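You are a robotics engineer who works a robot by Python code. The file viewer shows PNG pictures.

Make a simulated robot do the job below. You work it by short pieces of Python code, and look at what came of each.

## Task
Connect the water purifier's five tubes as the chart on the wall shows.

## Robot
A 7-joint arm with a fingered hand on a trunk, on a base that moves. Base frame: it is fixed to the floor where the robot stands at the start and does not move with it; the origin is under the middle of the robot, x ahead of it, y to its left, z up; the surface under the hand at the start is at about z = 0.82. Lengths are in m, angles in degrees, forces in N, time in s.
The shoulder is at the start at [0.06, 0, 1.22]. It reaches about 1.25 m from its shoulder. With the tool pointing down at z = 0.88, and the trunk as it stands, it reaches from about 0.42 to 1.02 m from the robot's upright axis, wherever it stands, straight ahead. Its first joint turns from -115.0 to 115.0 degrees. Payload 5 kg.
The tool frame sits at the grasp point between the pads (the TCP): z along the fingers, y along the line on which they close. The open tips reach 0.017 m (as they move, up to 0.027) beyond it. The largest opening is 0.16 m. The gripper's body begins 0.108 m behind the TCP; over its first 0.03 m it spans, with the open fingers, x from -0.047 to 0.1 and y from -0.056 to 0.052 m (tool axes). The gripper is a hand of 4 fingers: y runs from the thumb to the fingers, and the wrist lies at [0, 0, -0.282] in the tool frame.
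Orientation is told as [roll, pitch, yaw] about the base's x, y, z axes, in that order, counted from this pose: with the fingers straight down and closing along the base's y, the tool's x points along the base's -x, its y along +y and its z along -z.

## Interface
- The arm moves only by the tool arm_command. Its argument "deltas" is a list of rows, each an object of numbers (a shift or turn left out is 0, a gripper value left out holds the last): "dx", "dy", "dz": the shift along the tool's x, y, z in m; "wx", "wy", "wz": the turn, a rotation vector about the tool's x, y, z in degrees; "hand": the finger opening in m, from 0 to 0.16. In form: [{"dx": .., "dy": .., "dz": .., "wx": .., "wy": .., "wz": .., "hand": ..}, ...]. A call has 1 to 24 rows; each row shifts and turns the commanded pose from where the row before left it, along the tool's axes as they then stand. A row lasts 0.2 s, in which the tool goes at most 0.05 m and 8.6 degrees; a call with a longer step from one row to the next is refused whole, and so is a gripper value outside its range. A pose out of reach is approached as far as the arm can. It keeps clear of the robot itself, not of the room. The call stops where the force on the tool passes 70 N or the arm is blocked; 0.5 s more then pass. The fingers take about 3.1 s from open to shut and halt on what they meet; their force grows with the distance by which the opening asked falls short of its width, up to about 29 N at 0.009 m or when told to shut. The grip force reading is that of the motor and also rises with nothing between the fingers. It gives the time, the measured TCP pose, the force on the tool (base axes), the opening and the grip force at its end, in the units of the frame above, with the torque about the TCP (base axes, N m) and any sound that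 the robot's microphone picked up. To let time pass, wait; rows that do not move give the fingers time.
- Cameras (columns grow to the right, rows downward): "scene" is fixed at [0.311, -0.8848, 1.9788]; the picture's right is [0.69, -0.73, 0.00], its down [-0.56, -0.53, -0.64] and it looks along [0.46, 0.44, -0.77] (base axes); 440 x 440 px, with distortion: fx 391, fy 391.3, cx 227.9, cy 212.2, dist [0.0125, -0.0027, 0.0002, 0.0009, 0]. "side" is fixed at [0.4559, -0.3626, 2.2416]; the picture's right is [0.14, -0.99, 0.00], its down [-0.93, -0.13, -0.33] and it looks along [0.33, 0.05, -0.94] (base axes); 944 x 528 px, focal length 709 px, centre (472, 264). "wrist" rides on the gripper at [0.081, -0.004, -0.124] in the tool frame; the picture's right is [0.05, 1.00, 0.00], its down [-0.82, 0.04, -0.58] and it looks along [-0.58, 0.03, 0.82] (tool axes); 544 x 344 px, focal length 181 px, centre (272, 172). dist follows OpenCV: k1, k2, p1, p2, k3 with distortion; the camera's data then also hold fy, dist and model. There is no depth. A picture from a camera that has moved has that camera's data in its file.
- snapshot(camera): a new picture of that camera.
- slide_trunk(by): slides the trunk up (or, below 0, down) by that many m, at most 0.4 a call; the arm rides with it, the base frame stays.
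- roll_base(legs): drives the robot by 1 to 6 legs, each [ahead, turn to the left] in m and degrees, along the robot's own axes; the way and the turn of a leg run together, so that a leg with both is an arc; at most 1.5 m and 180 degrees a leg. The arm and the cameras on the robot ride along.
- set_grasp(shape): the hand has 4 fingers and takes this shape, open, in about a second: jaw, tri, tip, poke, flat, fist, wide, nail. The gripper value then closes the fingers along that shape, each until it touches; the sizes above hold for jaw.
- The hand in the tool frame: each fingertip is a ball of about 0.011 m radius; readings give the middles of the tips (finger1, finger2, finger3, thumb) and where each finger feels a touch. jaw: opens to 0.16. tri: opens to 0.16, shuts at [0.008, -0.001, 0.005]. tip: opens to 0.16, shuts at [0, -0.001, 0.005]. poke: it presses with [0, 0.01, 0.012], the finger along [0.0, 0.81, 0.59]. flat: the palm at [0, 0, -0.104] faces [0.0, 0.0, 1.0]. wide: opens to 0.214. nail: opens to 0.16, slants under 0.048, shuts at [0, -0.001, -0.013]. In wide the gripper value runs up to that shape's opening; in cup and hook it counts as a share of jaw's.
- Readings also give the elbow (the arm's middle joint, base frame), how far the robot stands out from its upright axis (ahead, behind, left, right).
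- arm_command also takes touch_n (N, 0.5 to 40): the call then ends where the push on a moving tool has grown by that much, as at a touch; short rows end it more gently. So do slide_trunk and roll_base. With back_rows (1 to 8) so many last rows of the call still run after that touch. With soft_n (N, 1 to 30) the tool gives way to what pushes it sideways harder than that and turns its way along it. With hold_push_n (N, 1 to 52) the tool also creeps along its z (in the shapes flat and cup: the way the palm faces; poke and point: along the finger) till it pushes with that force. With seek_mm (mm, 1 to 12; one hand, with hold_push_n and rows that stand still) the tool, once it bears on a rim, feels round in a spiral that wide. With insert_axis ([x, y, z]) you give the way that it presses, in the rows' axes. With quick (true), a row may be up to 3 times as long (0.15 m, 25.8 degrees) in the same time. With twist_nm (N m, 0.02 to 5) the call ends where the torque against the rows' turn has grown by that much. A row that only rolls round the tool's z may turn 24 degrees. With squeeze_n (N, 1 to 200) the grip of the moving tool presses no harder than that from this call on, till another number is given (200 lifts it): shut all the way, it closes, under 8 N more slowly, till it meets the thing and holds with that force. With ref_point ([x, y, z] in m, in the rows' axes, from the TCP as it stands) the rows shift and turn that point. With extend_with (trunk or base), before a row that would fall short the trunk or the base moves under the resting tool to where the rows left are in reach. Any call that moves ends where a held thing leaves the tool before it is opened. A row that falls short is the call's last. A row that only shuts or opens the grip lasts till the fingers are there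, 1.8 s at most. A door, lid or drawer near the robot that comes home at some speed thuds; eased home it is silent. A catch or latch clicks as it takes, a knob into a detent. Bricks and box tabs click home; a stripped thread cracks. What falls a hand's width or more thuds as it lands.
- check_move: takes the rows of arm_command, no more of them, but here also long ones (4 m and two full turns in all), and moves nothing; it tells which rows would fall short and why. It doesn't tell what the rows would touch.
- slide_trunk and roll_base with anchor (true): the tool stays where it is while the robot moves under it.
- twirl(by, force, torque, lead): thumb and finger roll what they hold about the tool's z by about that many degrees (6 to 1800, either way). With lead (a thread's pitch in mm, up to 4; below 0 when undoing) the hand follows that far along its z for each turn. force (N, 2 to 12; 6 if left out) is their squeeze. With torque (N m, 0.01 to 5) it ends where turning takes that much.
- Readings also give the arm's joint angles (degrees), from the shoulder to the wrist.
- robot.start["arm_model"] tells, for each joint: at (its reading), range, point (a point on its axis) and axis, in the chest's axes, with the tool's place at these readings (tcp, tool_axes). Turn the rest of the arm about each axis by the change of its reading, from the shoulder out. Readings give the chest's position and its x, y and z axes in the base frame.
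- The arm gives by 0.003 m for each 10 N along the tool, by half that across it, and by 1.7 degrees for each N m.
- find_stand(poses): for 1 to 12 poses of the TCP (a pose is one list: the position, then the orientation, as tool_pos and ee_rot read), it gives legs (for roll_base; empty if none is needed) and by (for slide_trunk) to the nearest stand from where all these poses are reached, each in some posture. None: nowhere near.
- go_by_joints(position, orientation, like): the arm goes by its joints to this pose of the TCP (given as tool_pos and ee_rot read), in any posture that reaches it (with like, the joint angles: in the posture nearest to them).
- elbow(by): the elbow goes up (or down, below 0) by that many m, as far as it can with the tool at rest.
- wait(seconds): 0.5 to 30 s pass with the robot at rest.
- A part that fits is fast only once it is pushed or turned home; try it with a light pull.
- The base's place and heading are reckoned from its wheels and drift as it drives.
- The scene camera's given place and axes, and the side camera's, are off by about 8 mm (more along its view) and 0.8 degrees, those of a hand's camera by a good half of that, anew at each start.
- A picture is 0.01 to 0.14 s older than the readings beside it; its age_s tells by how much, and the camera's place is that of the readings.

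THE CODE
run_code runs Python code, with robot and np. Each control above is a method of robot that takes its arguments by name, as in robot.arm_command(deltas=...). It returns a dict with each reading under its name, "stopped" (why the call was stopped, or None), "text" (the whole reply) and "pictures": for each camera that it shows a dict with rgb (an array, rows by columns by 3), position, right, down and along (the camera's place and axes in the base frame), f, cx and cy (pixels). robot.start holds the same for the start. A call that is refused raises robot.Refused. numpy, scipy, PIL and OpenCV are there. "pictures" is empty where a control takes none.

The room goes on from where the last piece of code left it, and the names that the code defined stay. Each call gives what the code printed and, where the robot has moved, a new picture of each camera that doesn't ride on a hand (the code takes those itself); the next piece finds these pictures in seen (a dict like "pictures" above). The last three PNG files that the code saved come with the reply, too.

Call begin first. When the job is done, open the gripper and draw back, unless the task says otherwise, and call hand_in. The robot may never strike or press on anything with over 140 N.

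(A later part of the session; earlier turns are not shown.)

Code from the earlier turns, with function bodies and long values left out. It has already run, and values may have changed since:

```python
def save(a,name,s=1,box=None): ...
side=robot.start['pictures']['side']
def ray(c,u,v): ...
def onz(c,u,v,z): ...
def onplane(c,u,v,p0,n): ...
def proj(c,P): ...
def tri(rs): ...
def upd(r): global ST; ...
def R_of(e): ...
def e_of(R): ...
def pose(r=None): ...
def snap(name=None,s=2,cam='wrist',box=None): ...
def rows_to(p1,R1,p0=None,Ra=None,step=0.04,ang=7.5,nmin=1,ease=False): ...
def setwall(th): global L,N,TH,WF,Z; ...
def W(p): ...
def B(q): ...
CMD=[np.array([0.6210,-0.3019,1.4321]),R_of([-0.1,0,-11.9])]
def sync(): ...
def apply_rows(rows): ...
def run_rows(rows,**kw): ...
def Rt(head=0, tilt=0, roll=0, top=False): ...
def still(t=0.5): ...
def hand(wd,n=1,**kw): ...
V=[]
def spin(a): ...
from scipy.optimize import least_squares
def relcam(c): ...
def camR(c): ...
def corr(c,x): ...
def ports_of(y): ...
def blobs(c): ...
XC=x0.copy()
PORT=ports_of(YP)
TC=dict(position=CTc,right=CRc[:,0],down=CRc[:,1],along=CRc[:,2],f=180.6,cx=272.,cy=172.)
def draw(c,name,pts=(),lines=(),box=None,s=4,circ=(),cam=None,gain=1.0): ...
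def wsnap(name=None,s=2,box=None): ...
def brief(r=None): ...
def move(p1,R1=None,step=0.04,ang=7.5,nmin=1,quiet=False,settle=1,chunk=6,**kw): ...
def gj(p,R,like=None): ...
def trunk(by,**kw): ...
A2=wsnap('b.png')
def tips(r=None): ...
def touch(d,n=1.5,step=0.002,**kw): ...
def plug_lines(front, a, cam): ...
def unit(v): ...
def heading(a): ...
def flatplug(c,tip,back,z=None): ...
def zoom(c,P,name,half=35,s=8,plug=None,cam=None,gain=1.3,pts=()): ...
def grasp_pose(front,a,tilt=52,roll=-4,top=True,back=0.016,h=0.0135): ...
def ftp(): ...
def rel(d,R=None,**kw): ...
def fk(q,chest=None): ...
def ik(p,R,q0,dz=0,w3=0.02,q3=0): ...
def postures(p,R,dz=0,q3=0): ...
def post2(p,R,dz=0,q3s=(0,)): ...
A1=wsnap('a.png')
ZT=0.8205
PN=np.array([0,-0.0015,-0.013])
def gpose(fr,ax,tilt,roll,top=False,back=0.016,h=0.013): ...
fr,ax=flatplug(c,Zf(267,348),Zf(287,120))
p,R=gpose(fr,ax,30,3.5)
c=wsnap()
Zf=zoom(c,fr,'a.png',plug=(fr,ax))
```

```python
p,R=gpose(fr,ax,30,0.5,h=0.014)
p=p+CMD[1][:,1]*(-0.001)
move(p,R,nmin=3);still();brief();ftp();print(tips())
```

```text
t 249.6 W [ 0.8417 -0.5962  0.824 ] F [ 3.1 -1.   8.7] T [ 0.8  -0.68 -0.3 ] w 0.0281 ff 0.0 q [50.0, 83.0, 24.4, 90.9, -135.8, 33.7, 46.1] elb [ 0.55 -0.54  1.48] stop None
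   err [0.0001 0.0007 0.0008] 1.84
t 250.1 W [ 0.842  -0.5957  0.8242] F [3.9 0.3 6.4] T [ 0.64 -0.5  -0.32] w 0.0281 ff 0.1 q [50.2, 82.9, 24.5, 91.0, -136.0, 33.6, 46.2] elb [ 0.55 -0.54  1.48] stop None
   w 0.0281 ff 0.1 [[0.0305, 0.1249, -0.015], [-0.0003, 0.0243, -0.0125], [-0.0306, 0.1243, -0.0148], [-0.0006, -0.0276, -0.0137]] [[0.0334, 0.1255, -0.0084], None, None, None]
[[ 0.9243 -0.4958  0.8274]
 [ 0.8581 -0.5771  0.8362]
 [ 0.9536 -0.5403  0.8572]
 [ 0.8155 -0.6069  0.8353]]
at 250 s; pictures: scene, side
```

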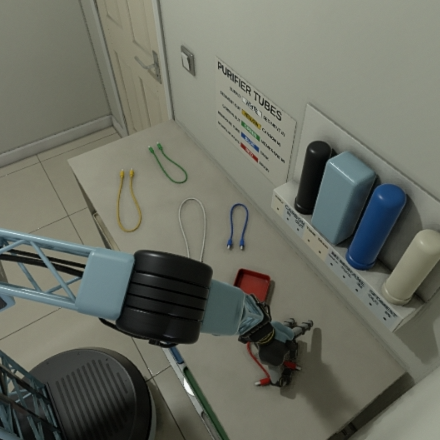

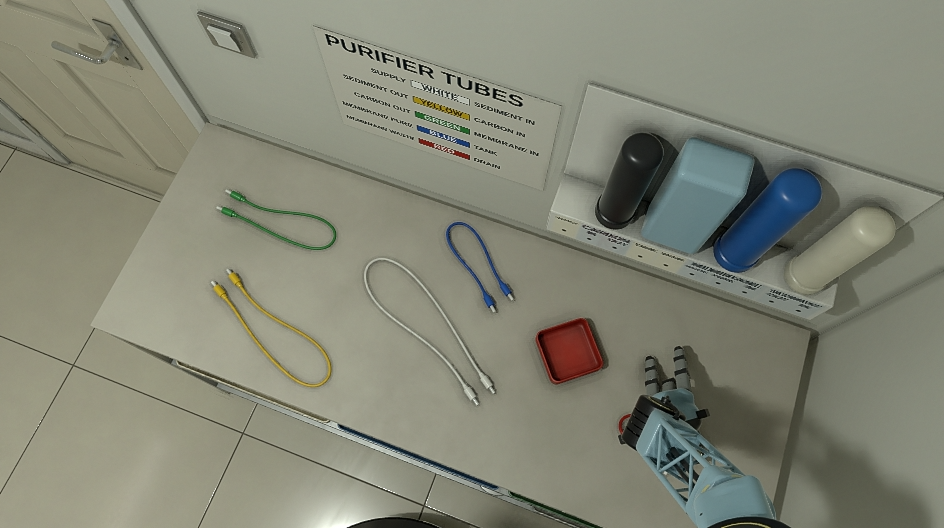

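```python
r=run_rows([{'hand':0.0}],squeeze_n=4);brief();ftp()
G0=wsnap();zoom(G0,fr,'a.png',plug=(fr,ax))
rel([0,0,0.03],step=0.008);ftp()
G1=wsnap('c.png')
```

```text
t 251.8 W [ 0.843  -0.5947  0.8258] F [ 3.  -0.5  6.9] T [ 0.82 -0.65 -0.16] w 0.0069 ff 4.2 q [50.2, 82.9, 24.5, 91.1, -136.1, 33.5, 46.1] elb [ 0.55 -0.54  1.48] stop None
   w 0.0069 ff 4.2 [[0.0302, 0.1244, -0.0141], [-0.0004, 0.0115, -0.0122], [-0.0303, 0.1148, -0.0068], [0.0002, -0.0191, -0.0144]] [[0.0338, 0.1233, -0.0083], [0.0014, 0.0039, -0.0074], None, [0.0022, -0.009, -0.009]]
a.png origin (np.int64(237), np.int64(144)) scale 8
t 253.2 W [ 0.8406 -0.5962  0.8525] F [-0.1 -0.6 -0.5] T [ 0.04 -0.    0.  ] w 0.0065 ff 2.7 q [49.0, 79.7, 23.7, 93.6, -133.1, 34.4, 44.6] elb [ 0.56 -0.54  1.51] stop None
   err [-0.0011  0.0007 -0.0007] 0.14
   w 0.0065 ff 2.7 [[0.0301, 0.1088, -0.0028], [0.0, 0.0116, -0.0112], [-0.0303, 0.1099, -0.0024], [0.0002, -0.0191, -0.0144]] [None, [0.001, 0.004, -0.0083], None, [0.0025, -0.009, -0.0078]]
at 253 s; pictures: scene, side, a.png, c.png
```

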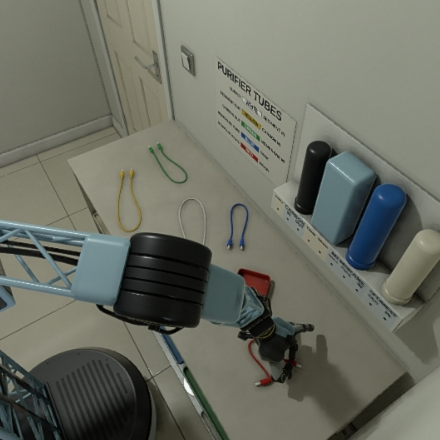

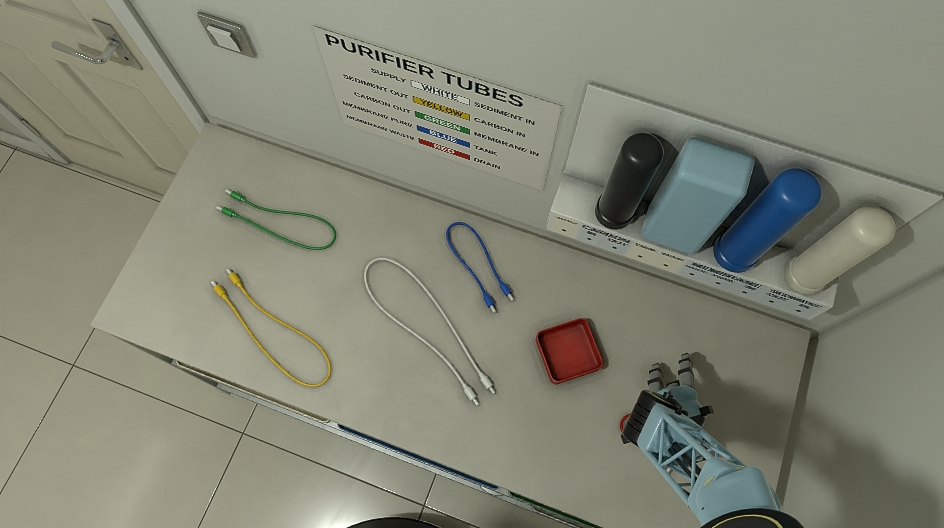

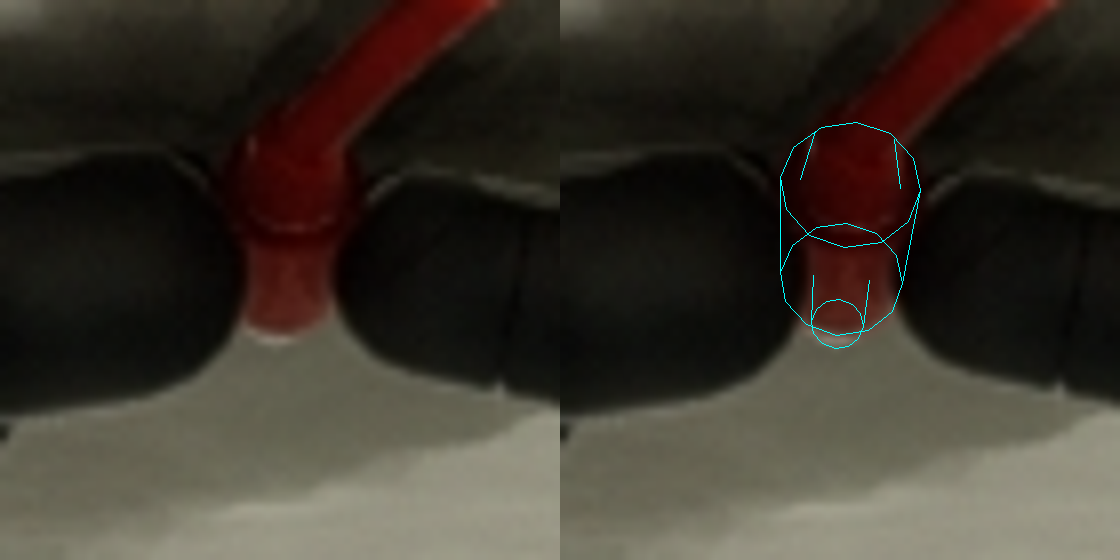

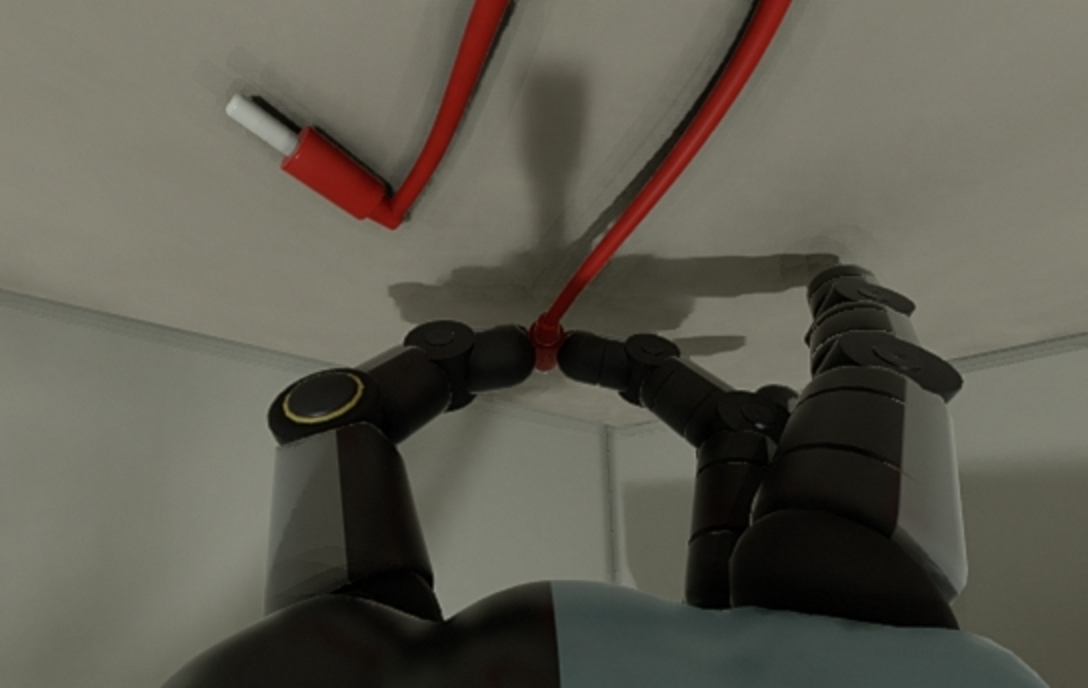

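```python
v0,v1,v8=[corr(V[k],XC) for k in (0,1,8)]
for n,o in dict(far=[(v0,557,197),(v8,535,446),(v1,752,206)],left=[(v0,718,70),(v8,441,520),(A2,57,28)],right=[(v0,437,35),(v8,604,537),(A2,299,45)]).items():
    X,e=tri([ray(c,u/2,v/2) for c,u,v in o]);print(n,W(X),e)
print('near',W(onz(A2,150/2,138/2,0.862)),W(onz(A2,190/2,163/2,0.8205)))
# calibrate the fixed cameras on the ports and known points
def fitcam(c,P,uv):
    def f(x): return np.r_[(proj(corr(c,x),P)-uv).ravel(),x[:3]/0.01*0.4,x[3:]/0.014*0.4]
    s=least_squares(f,np.zeros(6));print(s.x,np.abs(s.fun[:-6]).max());return s.x
uvs=np.array([(135,281),(236,315),(338,350),(440,385),(543,420),(647,456),(752,492),(858,529),(965,566),(1073,603)])/4+[530,160]
Pk=np.vstack([PORT,B([0.7787,-0.4709,0.8285]),B([0.7408,-0.4631,0.8285]),B([0.5965,-0.782,0.8205])*0+B([0.7705,-0.5135,0.8285])])
uvk=np.vstack([uvs,[430+1128/6,270+935/6],[430+1072/6,270+1040/6],[430+1254/6,270+1008/6]])
XS=fitcam(side,Pk,uvk)
def ssnap(name=None,s=2,box=None): return corr(snap(name,s,'side',box),XS)
SD=corr(side,XS)
for n,(u,v) in dict(FL=(92,326),BL=(206,124),BR=(812,334),f2=(600,526)).items(): print(n,W(onz(SD,u,v,ZT)))
for n,(u,v) in dict(left=(430+640/6,270+385/6),far=(430+925/6,270+290/6),right=(430+1035/6,270+580/6),near=(430+745/6,270+680/6)).items(): print(n,W(onz(SD,u,v,0.862)))
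```

```text
far [ 0.9553 -0.3428  0.8529] [0.0005, 0.0003, 0.0002]
left [ 0.8891 -0.2629  0.8469] [0.0024, 0.0024, 0.0019]
right [ 0.879  -0.4051  0.8456] [0.0006, 0.0012, 0.0016]
near [ 0.8008 -0.3411  0.862 ] [ 0.8167 -0.3225  0.8205]
[ 0.006  -0.0065 -0.002   0.0024 -0.0088 -0.0114] 0.8848955231484297
FL [0.5912 0.6066 0.8205]
BL [1.0997 0.6093 0.8205]
BR [ 1.0987 -0.7903  0.8205]
f2 [ 0.5908 -0.493   0.8205]
left [ 0.8884 -0.2613  0.862 ]
far [ 0.9529 -0.3401  0.862 ]
right [ 0.872  -0.4037  0.862 ]
near [ 0.8073 -0.3252  0.862 ]
at 253 s; pictures: none, as the robot has not moved
```

```python
RIM0=B([0.81,-0.325,0.855]);RIM1=B([0.875,-0.405,0.855]);rax=unit(RIM1-RIM0);print(heading(rax))
def at_pinch(P,R,pc=None): return np.array(P)-R@(PN if pc is None else pc)
sync()
move(at_pinch(B([0.80,-0.52,0.895]),Rt(-51,30,5)),Rt(-51,30,5),step=0.025,quiet=True);ftp()
R=Rt(-51,30,10)
move(at_pinch(RIM0+rax*0.06+[0,0,0.045],R),R,step=0.025);still();ftp()
c=wsnap('a.png');K1=c
draw(c,'b.png',lines=[(RIM0,RIM1)],box=(200,60,360,220),s=6,gain=1.6)
```

```text
-50.906141113770495
   w 0.0064 ff 3.2 [[0.0301, 0.1088, -0.0028], [0.0, 0.0116, -0.0112], [-0.0303, 0.1099, -0.0024], [0.0002, -0.0191, -0.0144]] [None, [0.0006, 0.0035, -0.008], None, [0.0022, -0.0088, -0.008]]
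t 257.3 W [ 0.8549 -0.3755  0.8876] F [-0.3  1.2  0.1] T [-0.02 -0.01 -0.03] w 0.0064 ff 3.0 q [46.0, 80.6, 35.8, 109.6, -143.5, 49.8, 59.9] elb [ 0.58 -0.51  1.51] stop None
   err [ 0.0003 -0.0011 -0.0016] 0.20
   w 0.0064 ff 3.1 [[0.0301, 0.1088, -0.0028], [0.0, 0.0116, -0.0112], [-0.0302, 0.1104, -0.004], [0.0002, -0.0191, -0.0144]] [None, [0.0008, 0.0045, -0.0072], None, [0.0021, -0.009, -0.0078]]
at 258 s; pictures: scene, side, a.png, b.png
```

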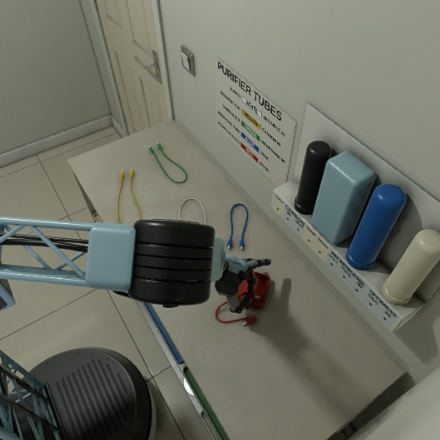

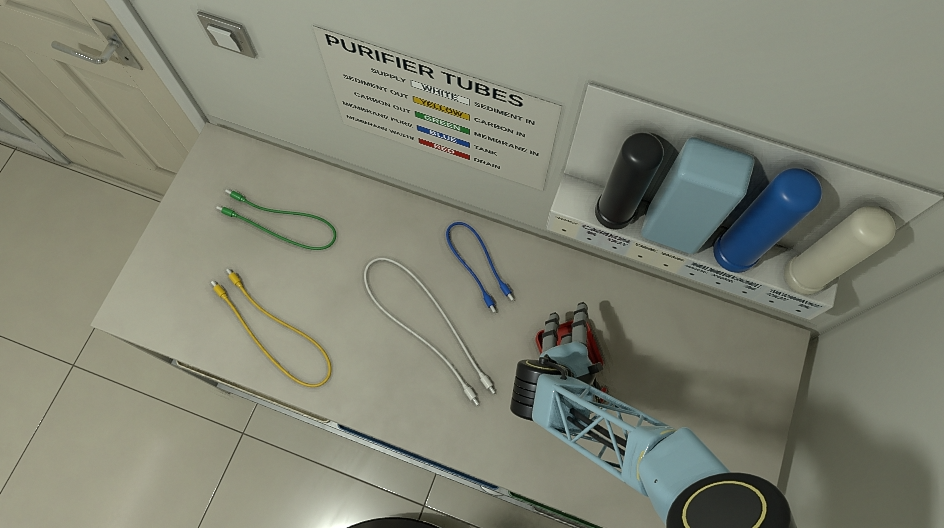

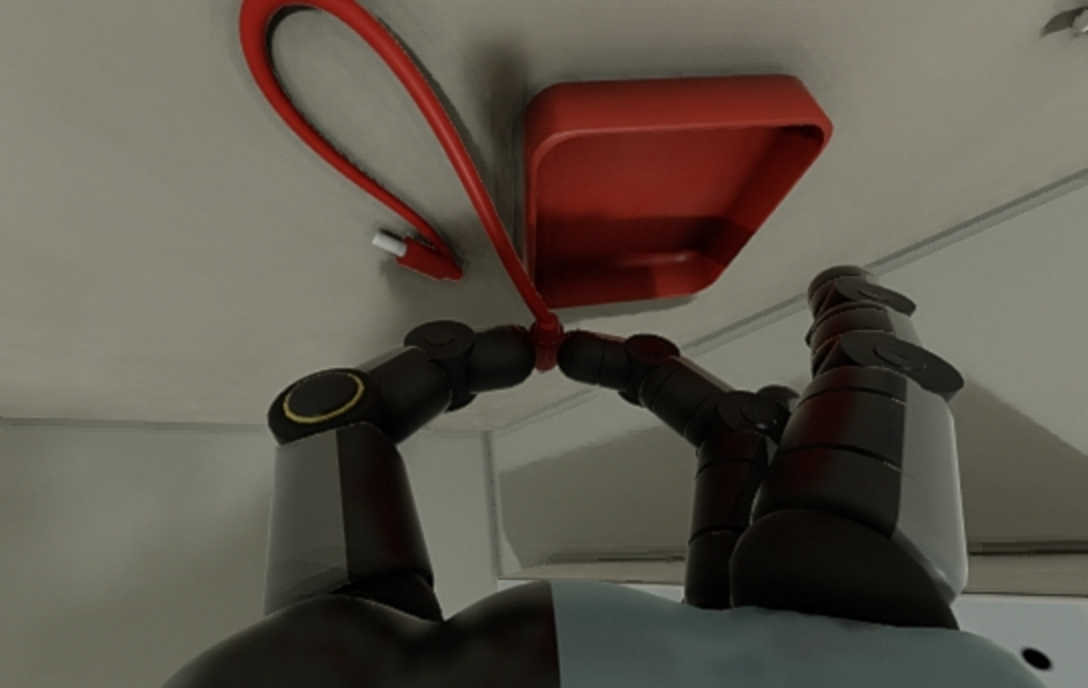

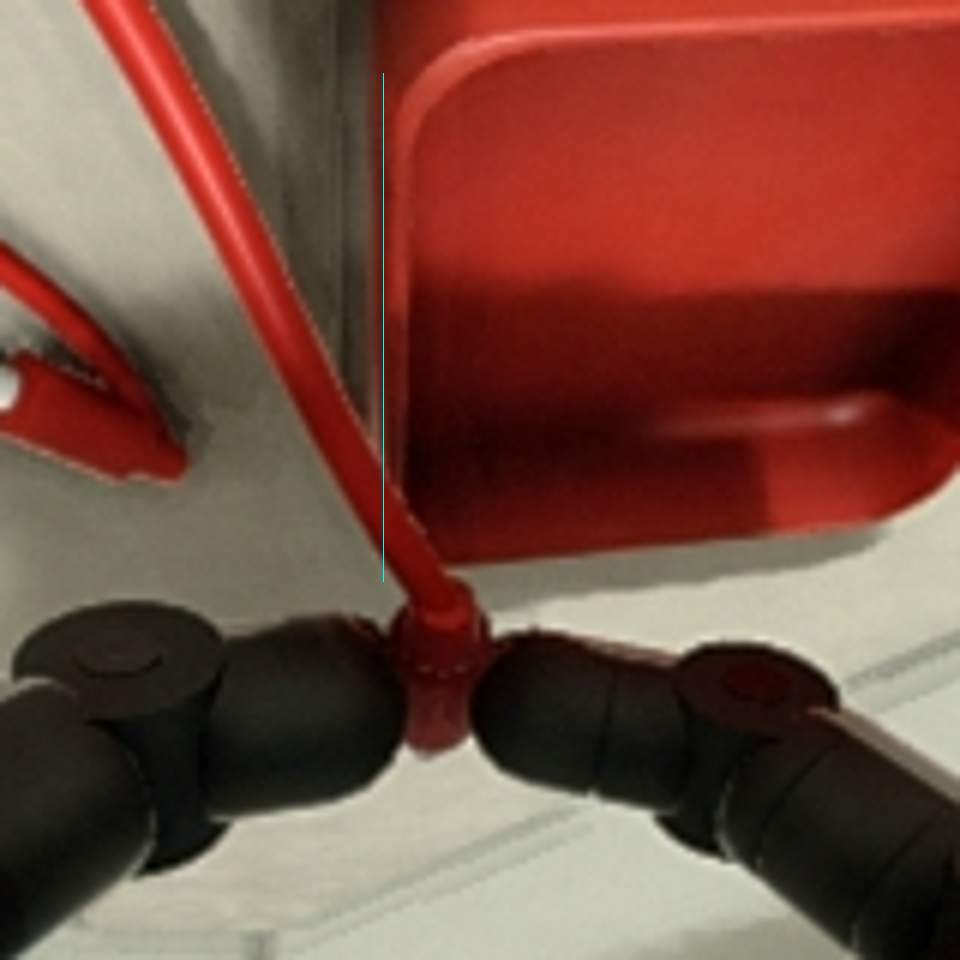

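```python
Pb=onz(c,650/2,78/2,ZT+0.001);Pb2=onz(c,740/2,76/2,ZT+0.001);print(W(Pb),W(Pb2))
Pt=onplane(c,650/2,123/2,Pb,rax);print('top',W(Pt))
HR=Pt[2]
a0=onz(c,200+403/6,60+180/6,HR);a1=onz(c,200+398/6,60+450/6,HR);print(W(a0),W(a1),heading(unit(a1-a0)))
print('rear rim',W(onz(c,650/2,126/2,HR)),'front rim',W(onz(c,600/2,303/2,HR)),'far side',W(onz(c,780/2,200/2,HR)))
# plug in hand
aT=np.array([-np.cos(np.radians(30)),0,np.sin(np.radians(30))])
frT=G0['tR'].T@(fr-G0['tp']);print(frT,G0['tR'].T@ax)
zoom(c,frT,'a.png',plug=(frT,aT),cam=TC,half=25,s=11,gain=2)
```

```text
[ 0.8485 -0.2961  0.8215] [ 0.8759 -0.2747  0.8215]
top [ 0.8434 -0.3003  0.8457]
[ 0.8261 -0.3392  0.8457] [ 0.8605 -0.3815  0.8457] -50.90082613503605
rear rim [ 0.8443 -0.3009  0.8457] front rim [ 0.9185 -0.386   0.8457] far side [ 0.9248 -0.2849  0.8457]
[-0.0117 -0.0025  0.0023] [-0.87    0.0052  0.493 ]
a.png origin (np.int64(247), np.int64(154)) scale 11
at 258 s; pictures: a.png
```

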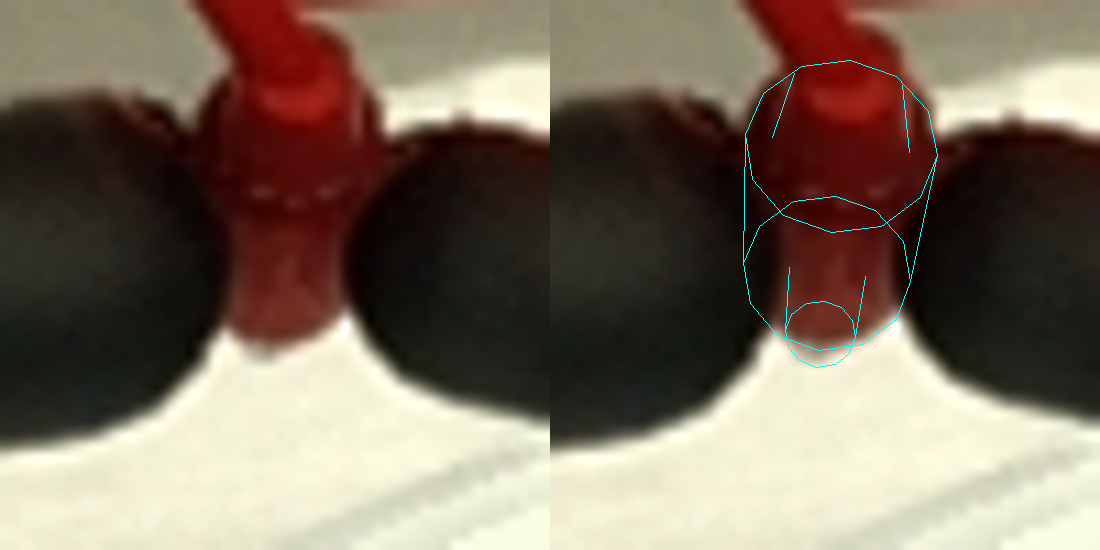

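```python
RIMP=a0.copy();rax=unit(a1-a0)
gT=frT-aT*0.012   # body centre in tool frame
R=Rt(heading(rax),30,16)
tgt=RIMP+rax*0.022;tgt[2]=HR+0.007
move(at_pinch(tgt+[0,0,0.016],R,gT),R,step=0.012);still()
c=wsnap();draw(c,'a.png',lines=[(RIMP,RIMP+rax*0.06)],box=(220,100,330,210),s=8,gain=2)
bc=c['tp']+c['tR']@gT;print('lateral off',np.cross(rax,bc-RIMP)[2],W(bc));ftp()
```

```text
t 259.1 W [ 0.844  -0.3548  0.8642] F [-0.   0.5 -0.1] T [-0.02  0.01  0.02] w 0.0064 ff 3.1 q [49.4, 85.4, 36.8, 111.1, -154.4, 51.7, 65.8] elb [ 0.57 -0.54  1.47] stop None
   err [ 0.0009 -0.0002 -0.0014] 0.41
lateral off 0.0012379553786474769 [ 0.8416 -0.3564  0.8676]
   w 0.0064 ff 3.3 [[0.0301, 0.1088, -0.0028], [0.0, 0.0116, -0.0112], [-0.0302, 0.1104, -0.004], [0.0002, -0.0191, -0.0144]] [None, [0.0008, 0.0039, -0.0067], None, [0.0019, -0.0093, -0.0075]]
at 260 s; pictures: scene, side, a.png
```

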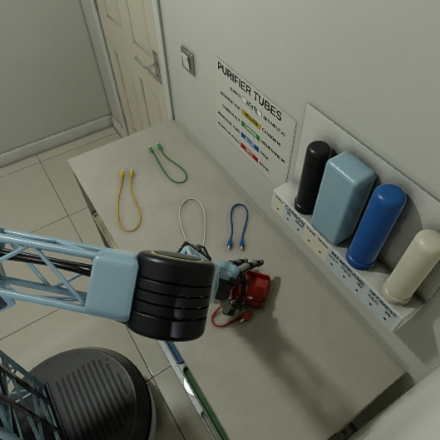

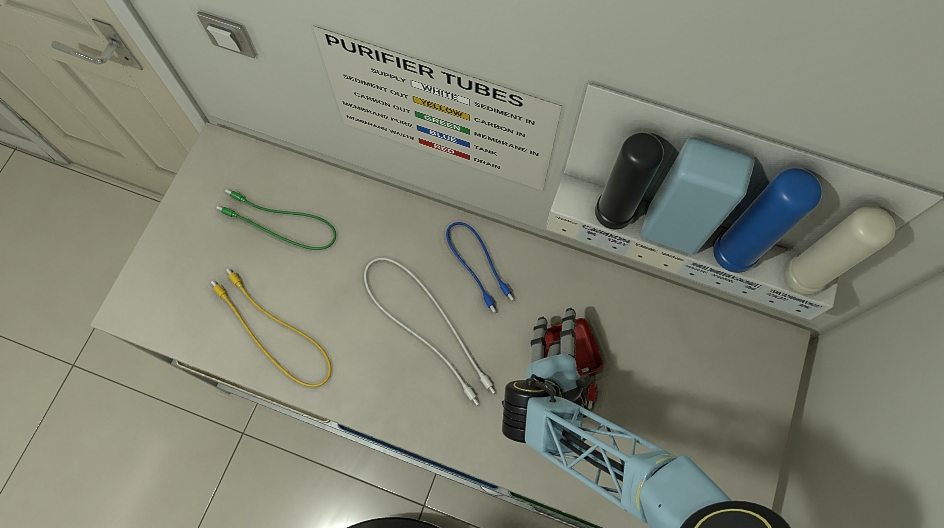

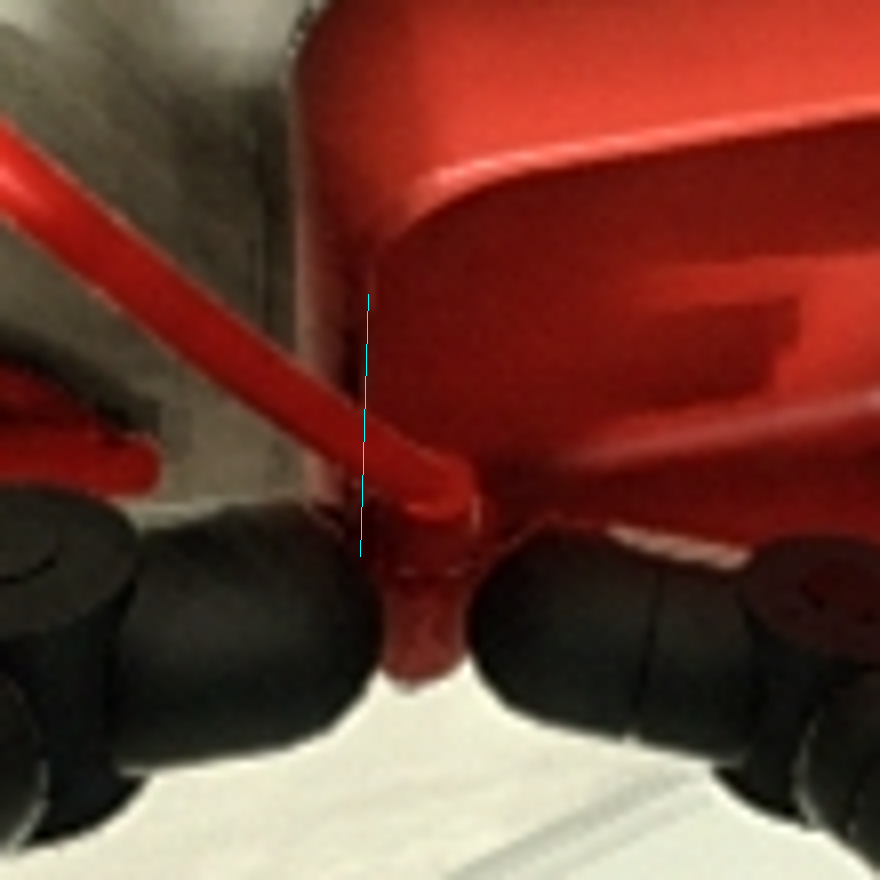

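```python
side_=np.cross(Z,rax)
move(CMD[0]-side_*0.0012,quiet=True)
r=touch([0,0,-0.02],1.5,step=0.001);brief();ftp();print(tips())
c=wsnap();draw(c,'a.png',lines=[(RIMP,RIMP+rax*0.06)],box=(220,120,330,210),s=8,gain=2)
bc=c['tp']+c['tR']@gT;print('lateral off',np.cross(rax,bc-RIMP)[2],W(bc))
```

```text
t 263.0 W [ 0.8415 -0.3554  0.8545] F [0.1 0.3 1.2] T [0.02 0.   0.04] w 0.0065 ff 3.1 q [49.4, 86.4, 36.4, 110.5, -155.2, 51.8, 66.0] elb [ 0.56 -0.54  1.46] stop stopped in row 12: the force on the tool changed by as much as was asked; the commanded pose now lies on the row's line, as far along as the tool got
   w 0.0065 ff 3.1 [[0.0301, 0.1088, -0.0028], [0.0, 0.0116, -0.0112], [-0.0302, 0.1104, -0.004], [0.0002, -0.0191, -0.0144]] [None, [0.0011, 0.0037, -0.0071], None, [0.0012, -0.0088, -0.0067]]
[[ 0.9075 -0.2655  0.872 ]
 [ 0.8445 -0.3457  0.867 ]
 [ 0.935  -0.3097  0.9024]
 [ 0.82   -0.3635  0.8612]]
lateral off -0.0012438624160397548 [ 0.8391 -0.3572  0.8576]
at 263 s; pictures: scene, side, a.png
```

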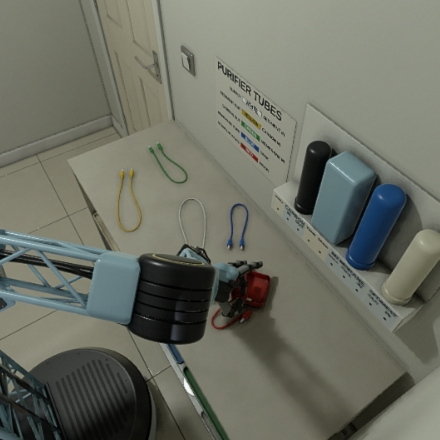

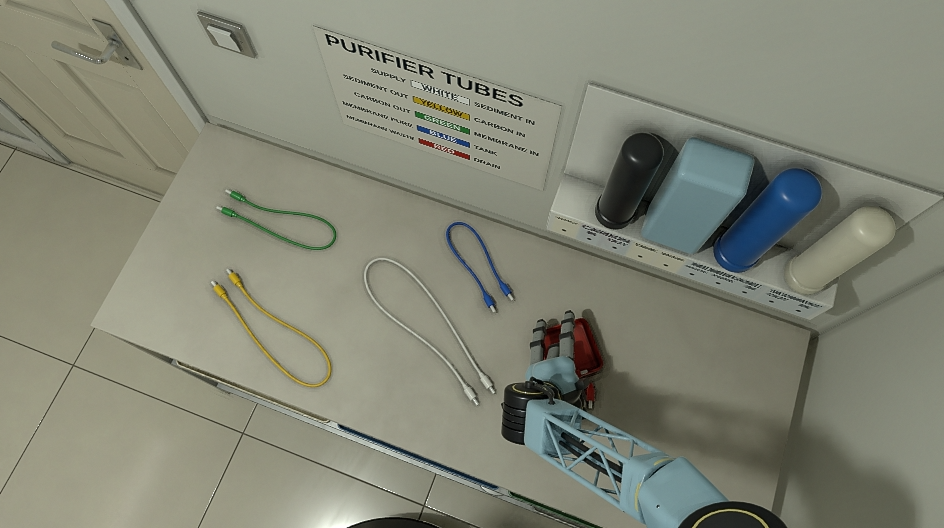

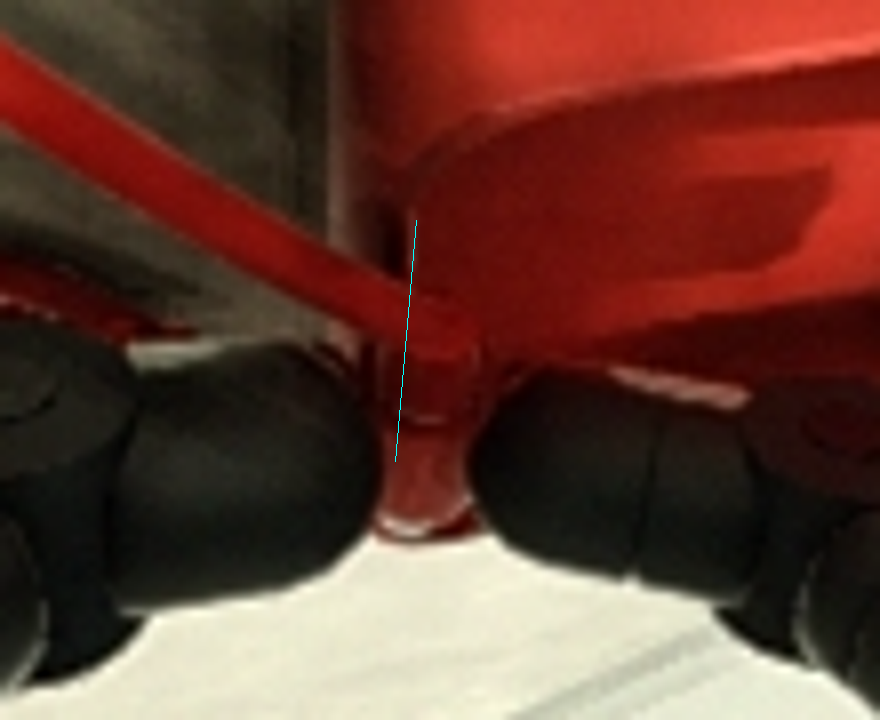

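```python
run_rows([{},{}],squeeze_n=1.5);brief();ftp()
dn=unit(-CMD[1][:,1]*(CMD[1][:,1]@-Z)+(-Z));print(W(dn))
for k in range(3):
    r=touch(dn*0.0022,7,step=0.001);brief();ftp()
    if r['stopped']: break
c=wsnap();draw(c,'a.png',box=(220,120,330,210),s=8,gain=2);print(tips())
```

```text
t 263.9 W [ 0.8415 -0.3554  0.8546] F [-0.4 -0.5  1.1] T [-0.01 -0.03  0.02] w 0.0068 ff 1.5 q [49.4, 86.4, 36.4, 110.5, -155.2, 51.8, 66.0] elb [ 0.56 -0.54  1.46] stop None
   w 0.0068 ff 1.5 [[0.0297, 0.1137, -0.0059], [0.0006, 0.0118, -0.012], [-0.0302, 0.1155, -0.0063], [0.0002, -0.0191, -0.0144]] [None, [0.0014, 0.0046, -0.0073], None, [0.002, -0.0089, -0.0087]]
[ 0.2102  0.173  -0.9622]
t 264.9 W [ 0.8417 -0.3552  0.8542] F [-1.1 -0.1  2.9] T [ 0.01  0.02 -0.04] w 0.0071 ff 1.4 q [49.3, 86.4, 36.4, 110.4, -155.2, 51.8, 66.0] elb [ 0.56 -0.54  1.46] stop None
   w 0.0071 ff 1.4 [[0.0296, 0.1174, -0.0091], [0.0006, 0.0118, -0.012], [-0.03, 0.1164, -0.0089], [0.0002, -0.0191, -0.0144]] [None, [0.0011, 0.0034, -0.0075], None, [0.0033, -0.0087, -0.01]]
t 265.8 W [ 0.8418 -0.3538  0.854 ] F [-1.9 -1.7  7.2] T [0.07 0.02 0.02] w 0.0079 ff 1.5 q [49.2, 86.6, 36.4, 110.2, -155.2, 51.8, 66.0] elb [ 0.56 -0.54  1.45] stop None
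   w 0.0079 ff 1.5 [[0.0305, 0.117, -0.0091], [0.0003, 0.0132, -0.012], [-0.031, 0.118, -0.0084], [0.0002, -0.0191, -0.0144]] [None, [0.0006, 0.005, -0.0089], None, [0.003, -0.0095, -0.0088]]
t 266.6 W [ 0.8435 -0.3542  0.8517] F [-0.  -0.8  7.2] T [0.06 0.12 0.01] w 0.0085 ff 1.4 q [49.1, 86.8, 36.4, 109.9, -155.2, 51.7, 66.0] elb [ 0.56 -0.54  1.45] stop None
   w 0.0085 ff 1.4 [[0.0305, 0.117, -0.0091], [0.0003, 0.0132, -0.012], [-0.031, 0.118, -0.0084], [0.0002, -0.0191, -0.0144]] [None, [0.0005, 0.0053, -0.01], None, [0.0023, -0.0091, -0.0101]]
[[ 0.9123 -0.2574  0.8764]
 [ 0.8472 -0.343   0.8651]
 [ 0.9408 -0.3034  0.9058]
 [ 0.822  -0.3623  0.8584]]
at 267 s; pictures: scene, side, a.png
```

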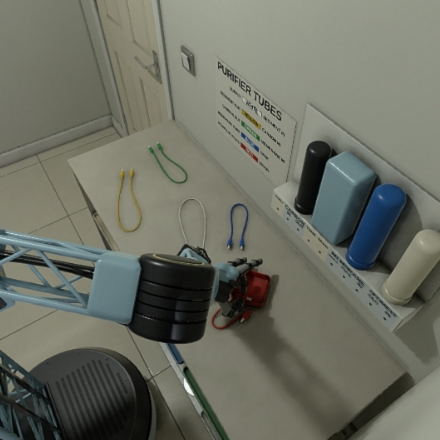

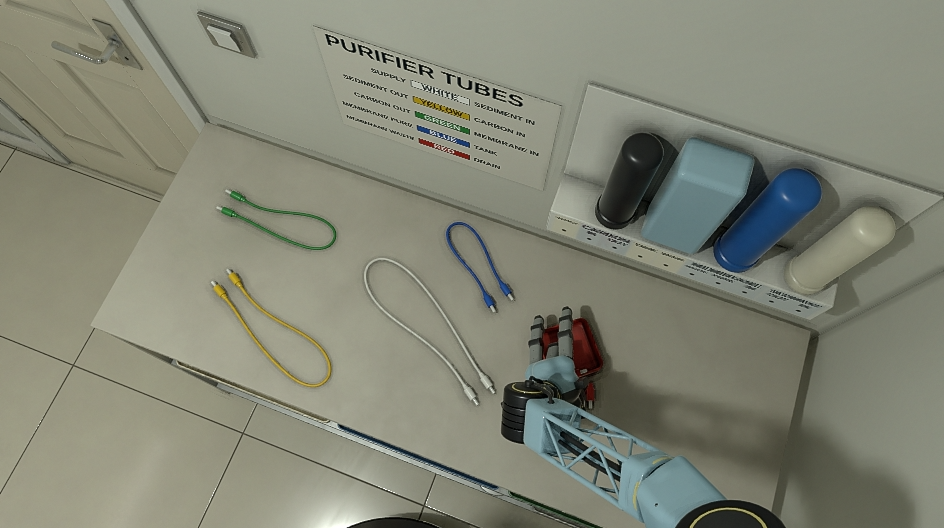

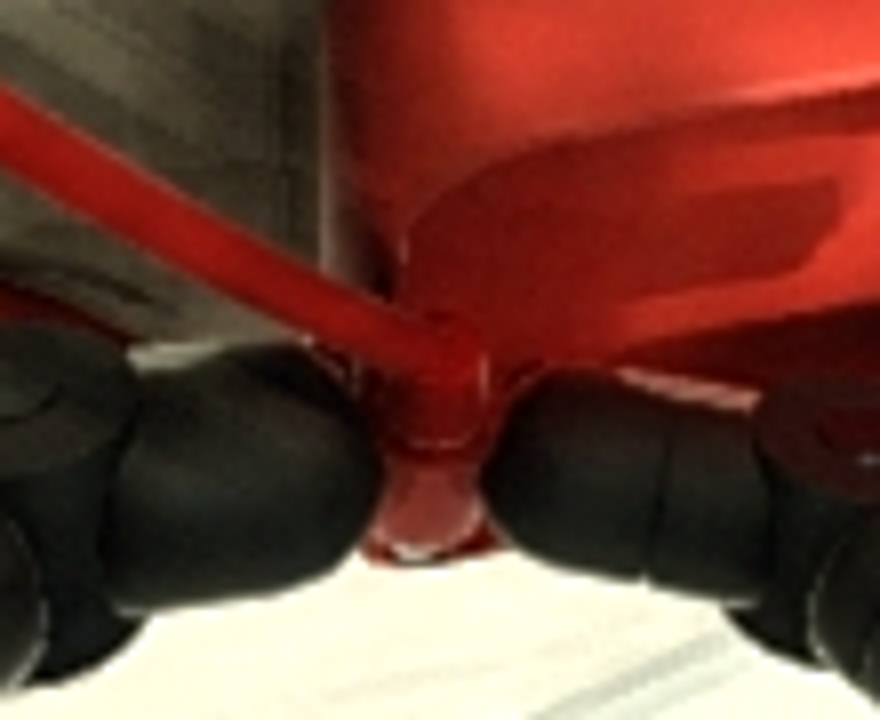

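```python
for k in range(2):
    r=touch(dn*0.0017,5,step=0.001);brief();ftp()
    if r['stopped']: break
r=still(1.0);brief();ftp()
c=wsnap();draw(c,'a.png',box=(220,120,330,210),s=8,gain=2);print(tips())
```

```text
t 267.2 W [ 0.8438 -0.3539  0.8503] F [-0.1  1.   8. ] T [0.03 0.09 0.03] w 0.0087 ff 1.7 q [49.1, 86.9, 36.3, 109.8, -155.2, 51.7, 66.0] elb [ 0.57 -0.53  1.45] stop None
   w 0.0087 ff 1.7 [[0.0305, 0.117, -0.0091], [0.0005, 0.0142, -0.0115], [-0.031, 0.118, -0.0084], [0.0002, -0.0191, -0.0144]] [None, [0.0015, 0.0058, -0.0109], None, [0.0023, -0.009, -0.0115]]
t 268.0 W [ 0.8432 -0.3528  0.8484] F [0.3 0.5 5.8] T [ 0.01  0.08 -0.05] w 0.0086 ff 1.5 q [49.0, 87.1, 36.3, 109.7, -155.3, 51.8, 66.1] elb [ 0.56 -0.53  1.45] stop None
   w 0.0086 ff 1.5 [[0.0305, 0.117, -0.0091], [-0.0008, 0.0156, -0.011], [-0.031, 0.118, -0.0084], [0.0002, -0.0191, -0.0144]] [None, [0.0009, 0.0065, -0.0097], None, [0.006, -0.0113, -0.003]]
t 269.2 W [ 0.8432 -0.3529  0.8482] F [-0.7  0.7  5.3] T [-0.    0.06 -0.03] w 0.0086 ff 1.4 q [49.0, 87.1, 36.3, 109.6, -155.3, 51.8, 66.0] elb [ 0.56 -0.53  1.45] stop None
   w 0.0086 ff 1.4 [[0.0305, 0.117, -0.0091], [-0.0008, 0.0156, -0.011], [-0.031, 0.118, -0.0084], [0.0006, -0.0195, -0.0129]] [None, [0.0002, 0.0069, -0.0093], None, [0.0061, -0.01, -0.0035]]
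[[ 0.9124 -0.2564  0.8726]
 [ 0.8498 -0.3414  0.862 ]
 [ 0.9408 -0.3024  0.9019]
 [ 0.822  -0.3613  0.8534]]
at 269 s; pictures: scene, side, a.png
```

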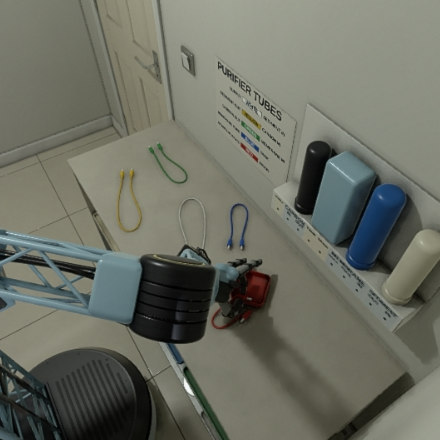

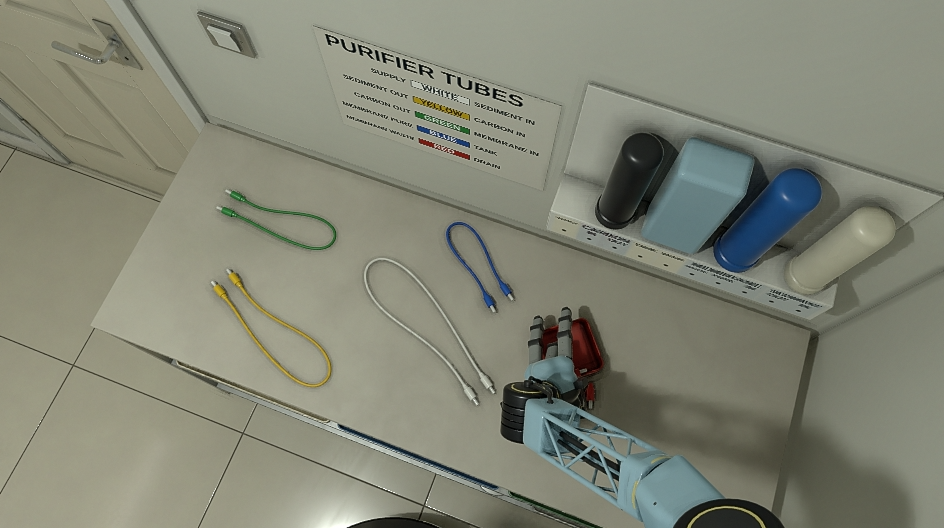

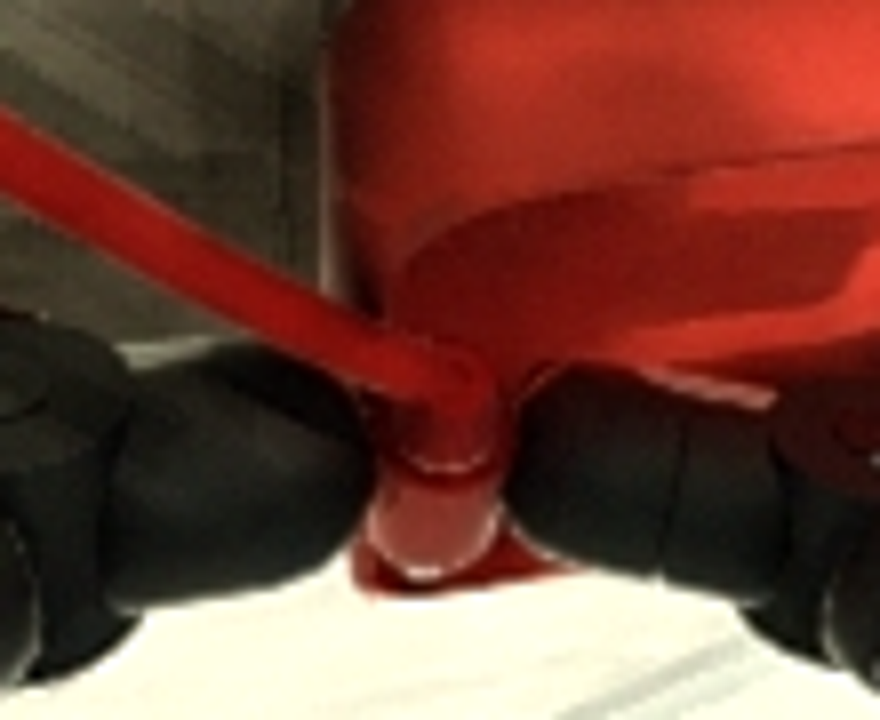

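```python
run_rows([{}],squeeze_n=8);ftp()
move(CMD[0]-dn*0.03,step=0.01);ftp()
run_rows([{},{},{}],squeeze_n=25);ftp();sync()
c=wsnap('b.png')
frT=np.array([-0.014,-0.0018,-0.0028]);zoom(c,frT,'a.png',plug=(frT,aT),cam=TC,half=25,s=11,gain=2)
```

```text
w 0.0083 ff 8.1 [[0.0307, 0.1113, -0.0036], [-0.0001, 0.014, -0.0117], [-0.0302, 0.1096, -0.0045], [0.0003, -0.0197, -0.0125]] [None, [0.0011, 0.0068, -0.0109], None, [0.0068, -0.0107, -0.0039]]
t 271.1 W [ 0.8382 -0.358   0.8746] F [-0.4  0.1 -0.1] T [-0.01 -0.01  0.01] w 0.0076 ff 3.9 q [50.1, 84.3, 36.8, 112.7, -154.4, 51.9, 66.0] elb [ 0.56 -0.54  1.47] stop None
   err [0.0009 0.0008 0.0009] 0.00
   w 0.0076 ff 3.9 [[0.03, 0.1062, -0.0021], [-0.0003, 0.0124, -0.0111], [-0.0304, 0.1051, -0.0012], [0.0003, -0.0197, -0.0125]] [None, [0.0004, 0.0046, -0.0098], None, [0.0004, -0.0095, -0.0111]]
   w 0.007 ff 11.6 [[0.0293, 0.0968, 0.0041], [-0.0003, 0.0124, -0.0111], [-0.0292, 0.0956, 0.0037], [0.0003, -0.0193, -0.0133]] [None, [0.0009, 0.0048, -0.0111], None, [0.001, -0.0101, -0.012]]
a.png origin (np.int64(248), np.int64(159)) scale 11
at 272 s; pictures: scene, side, b.png, a.png
```

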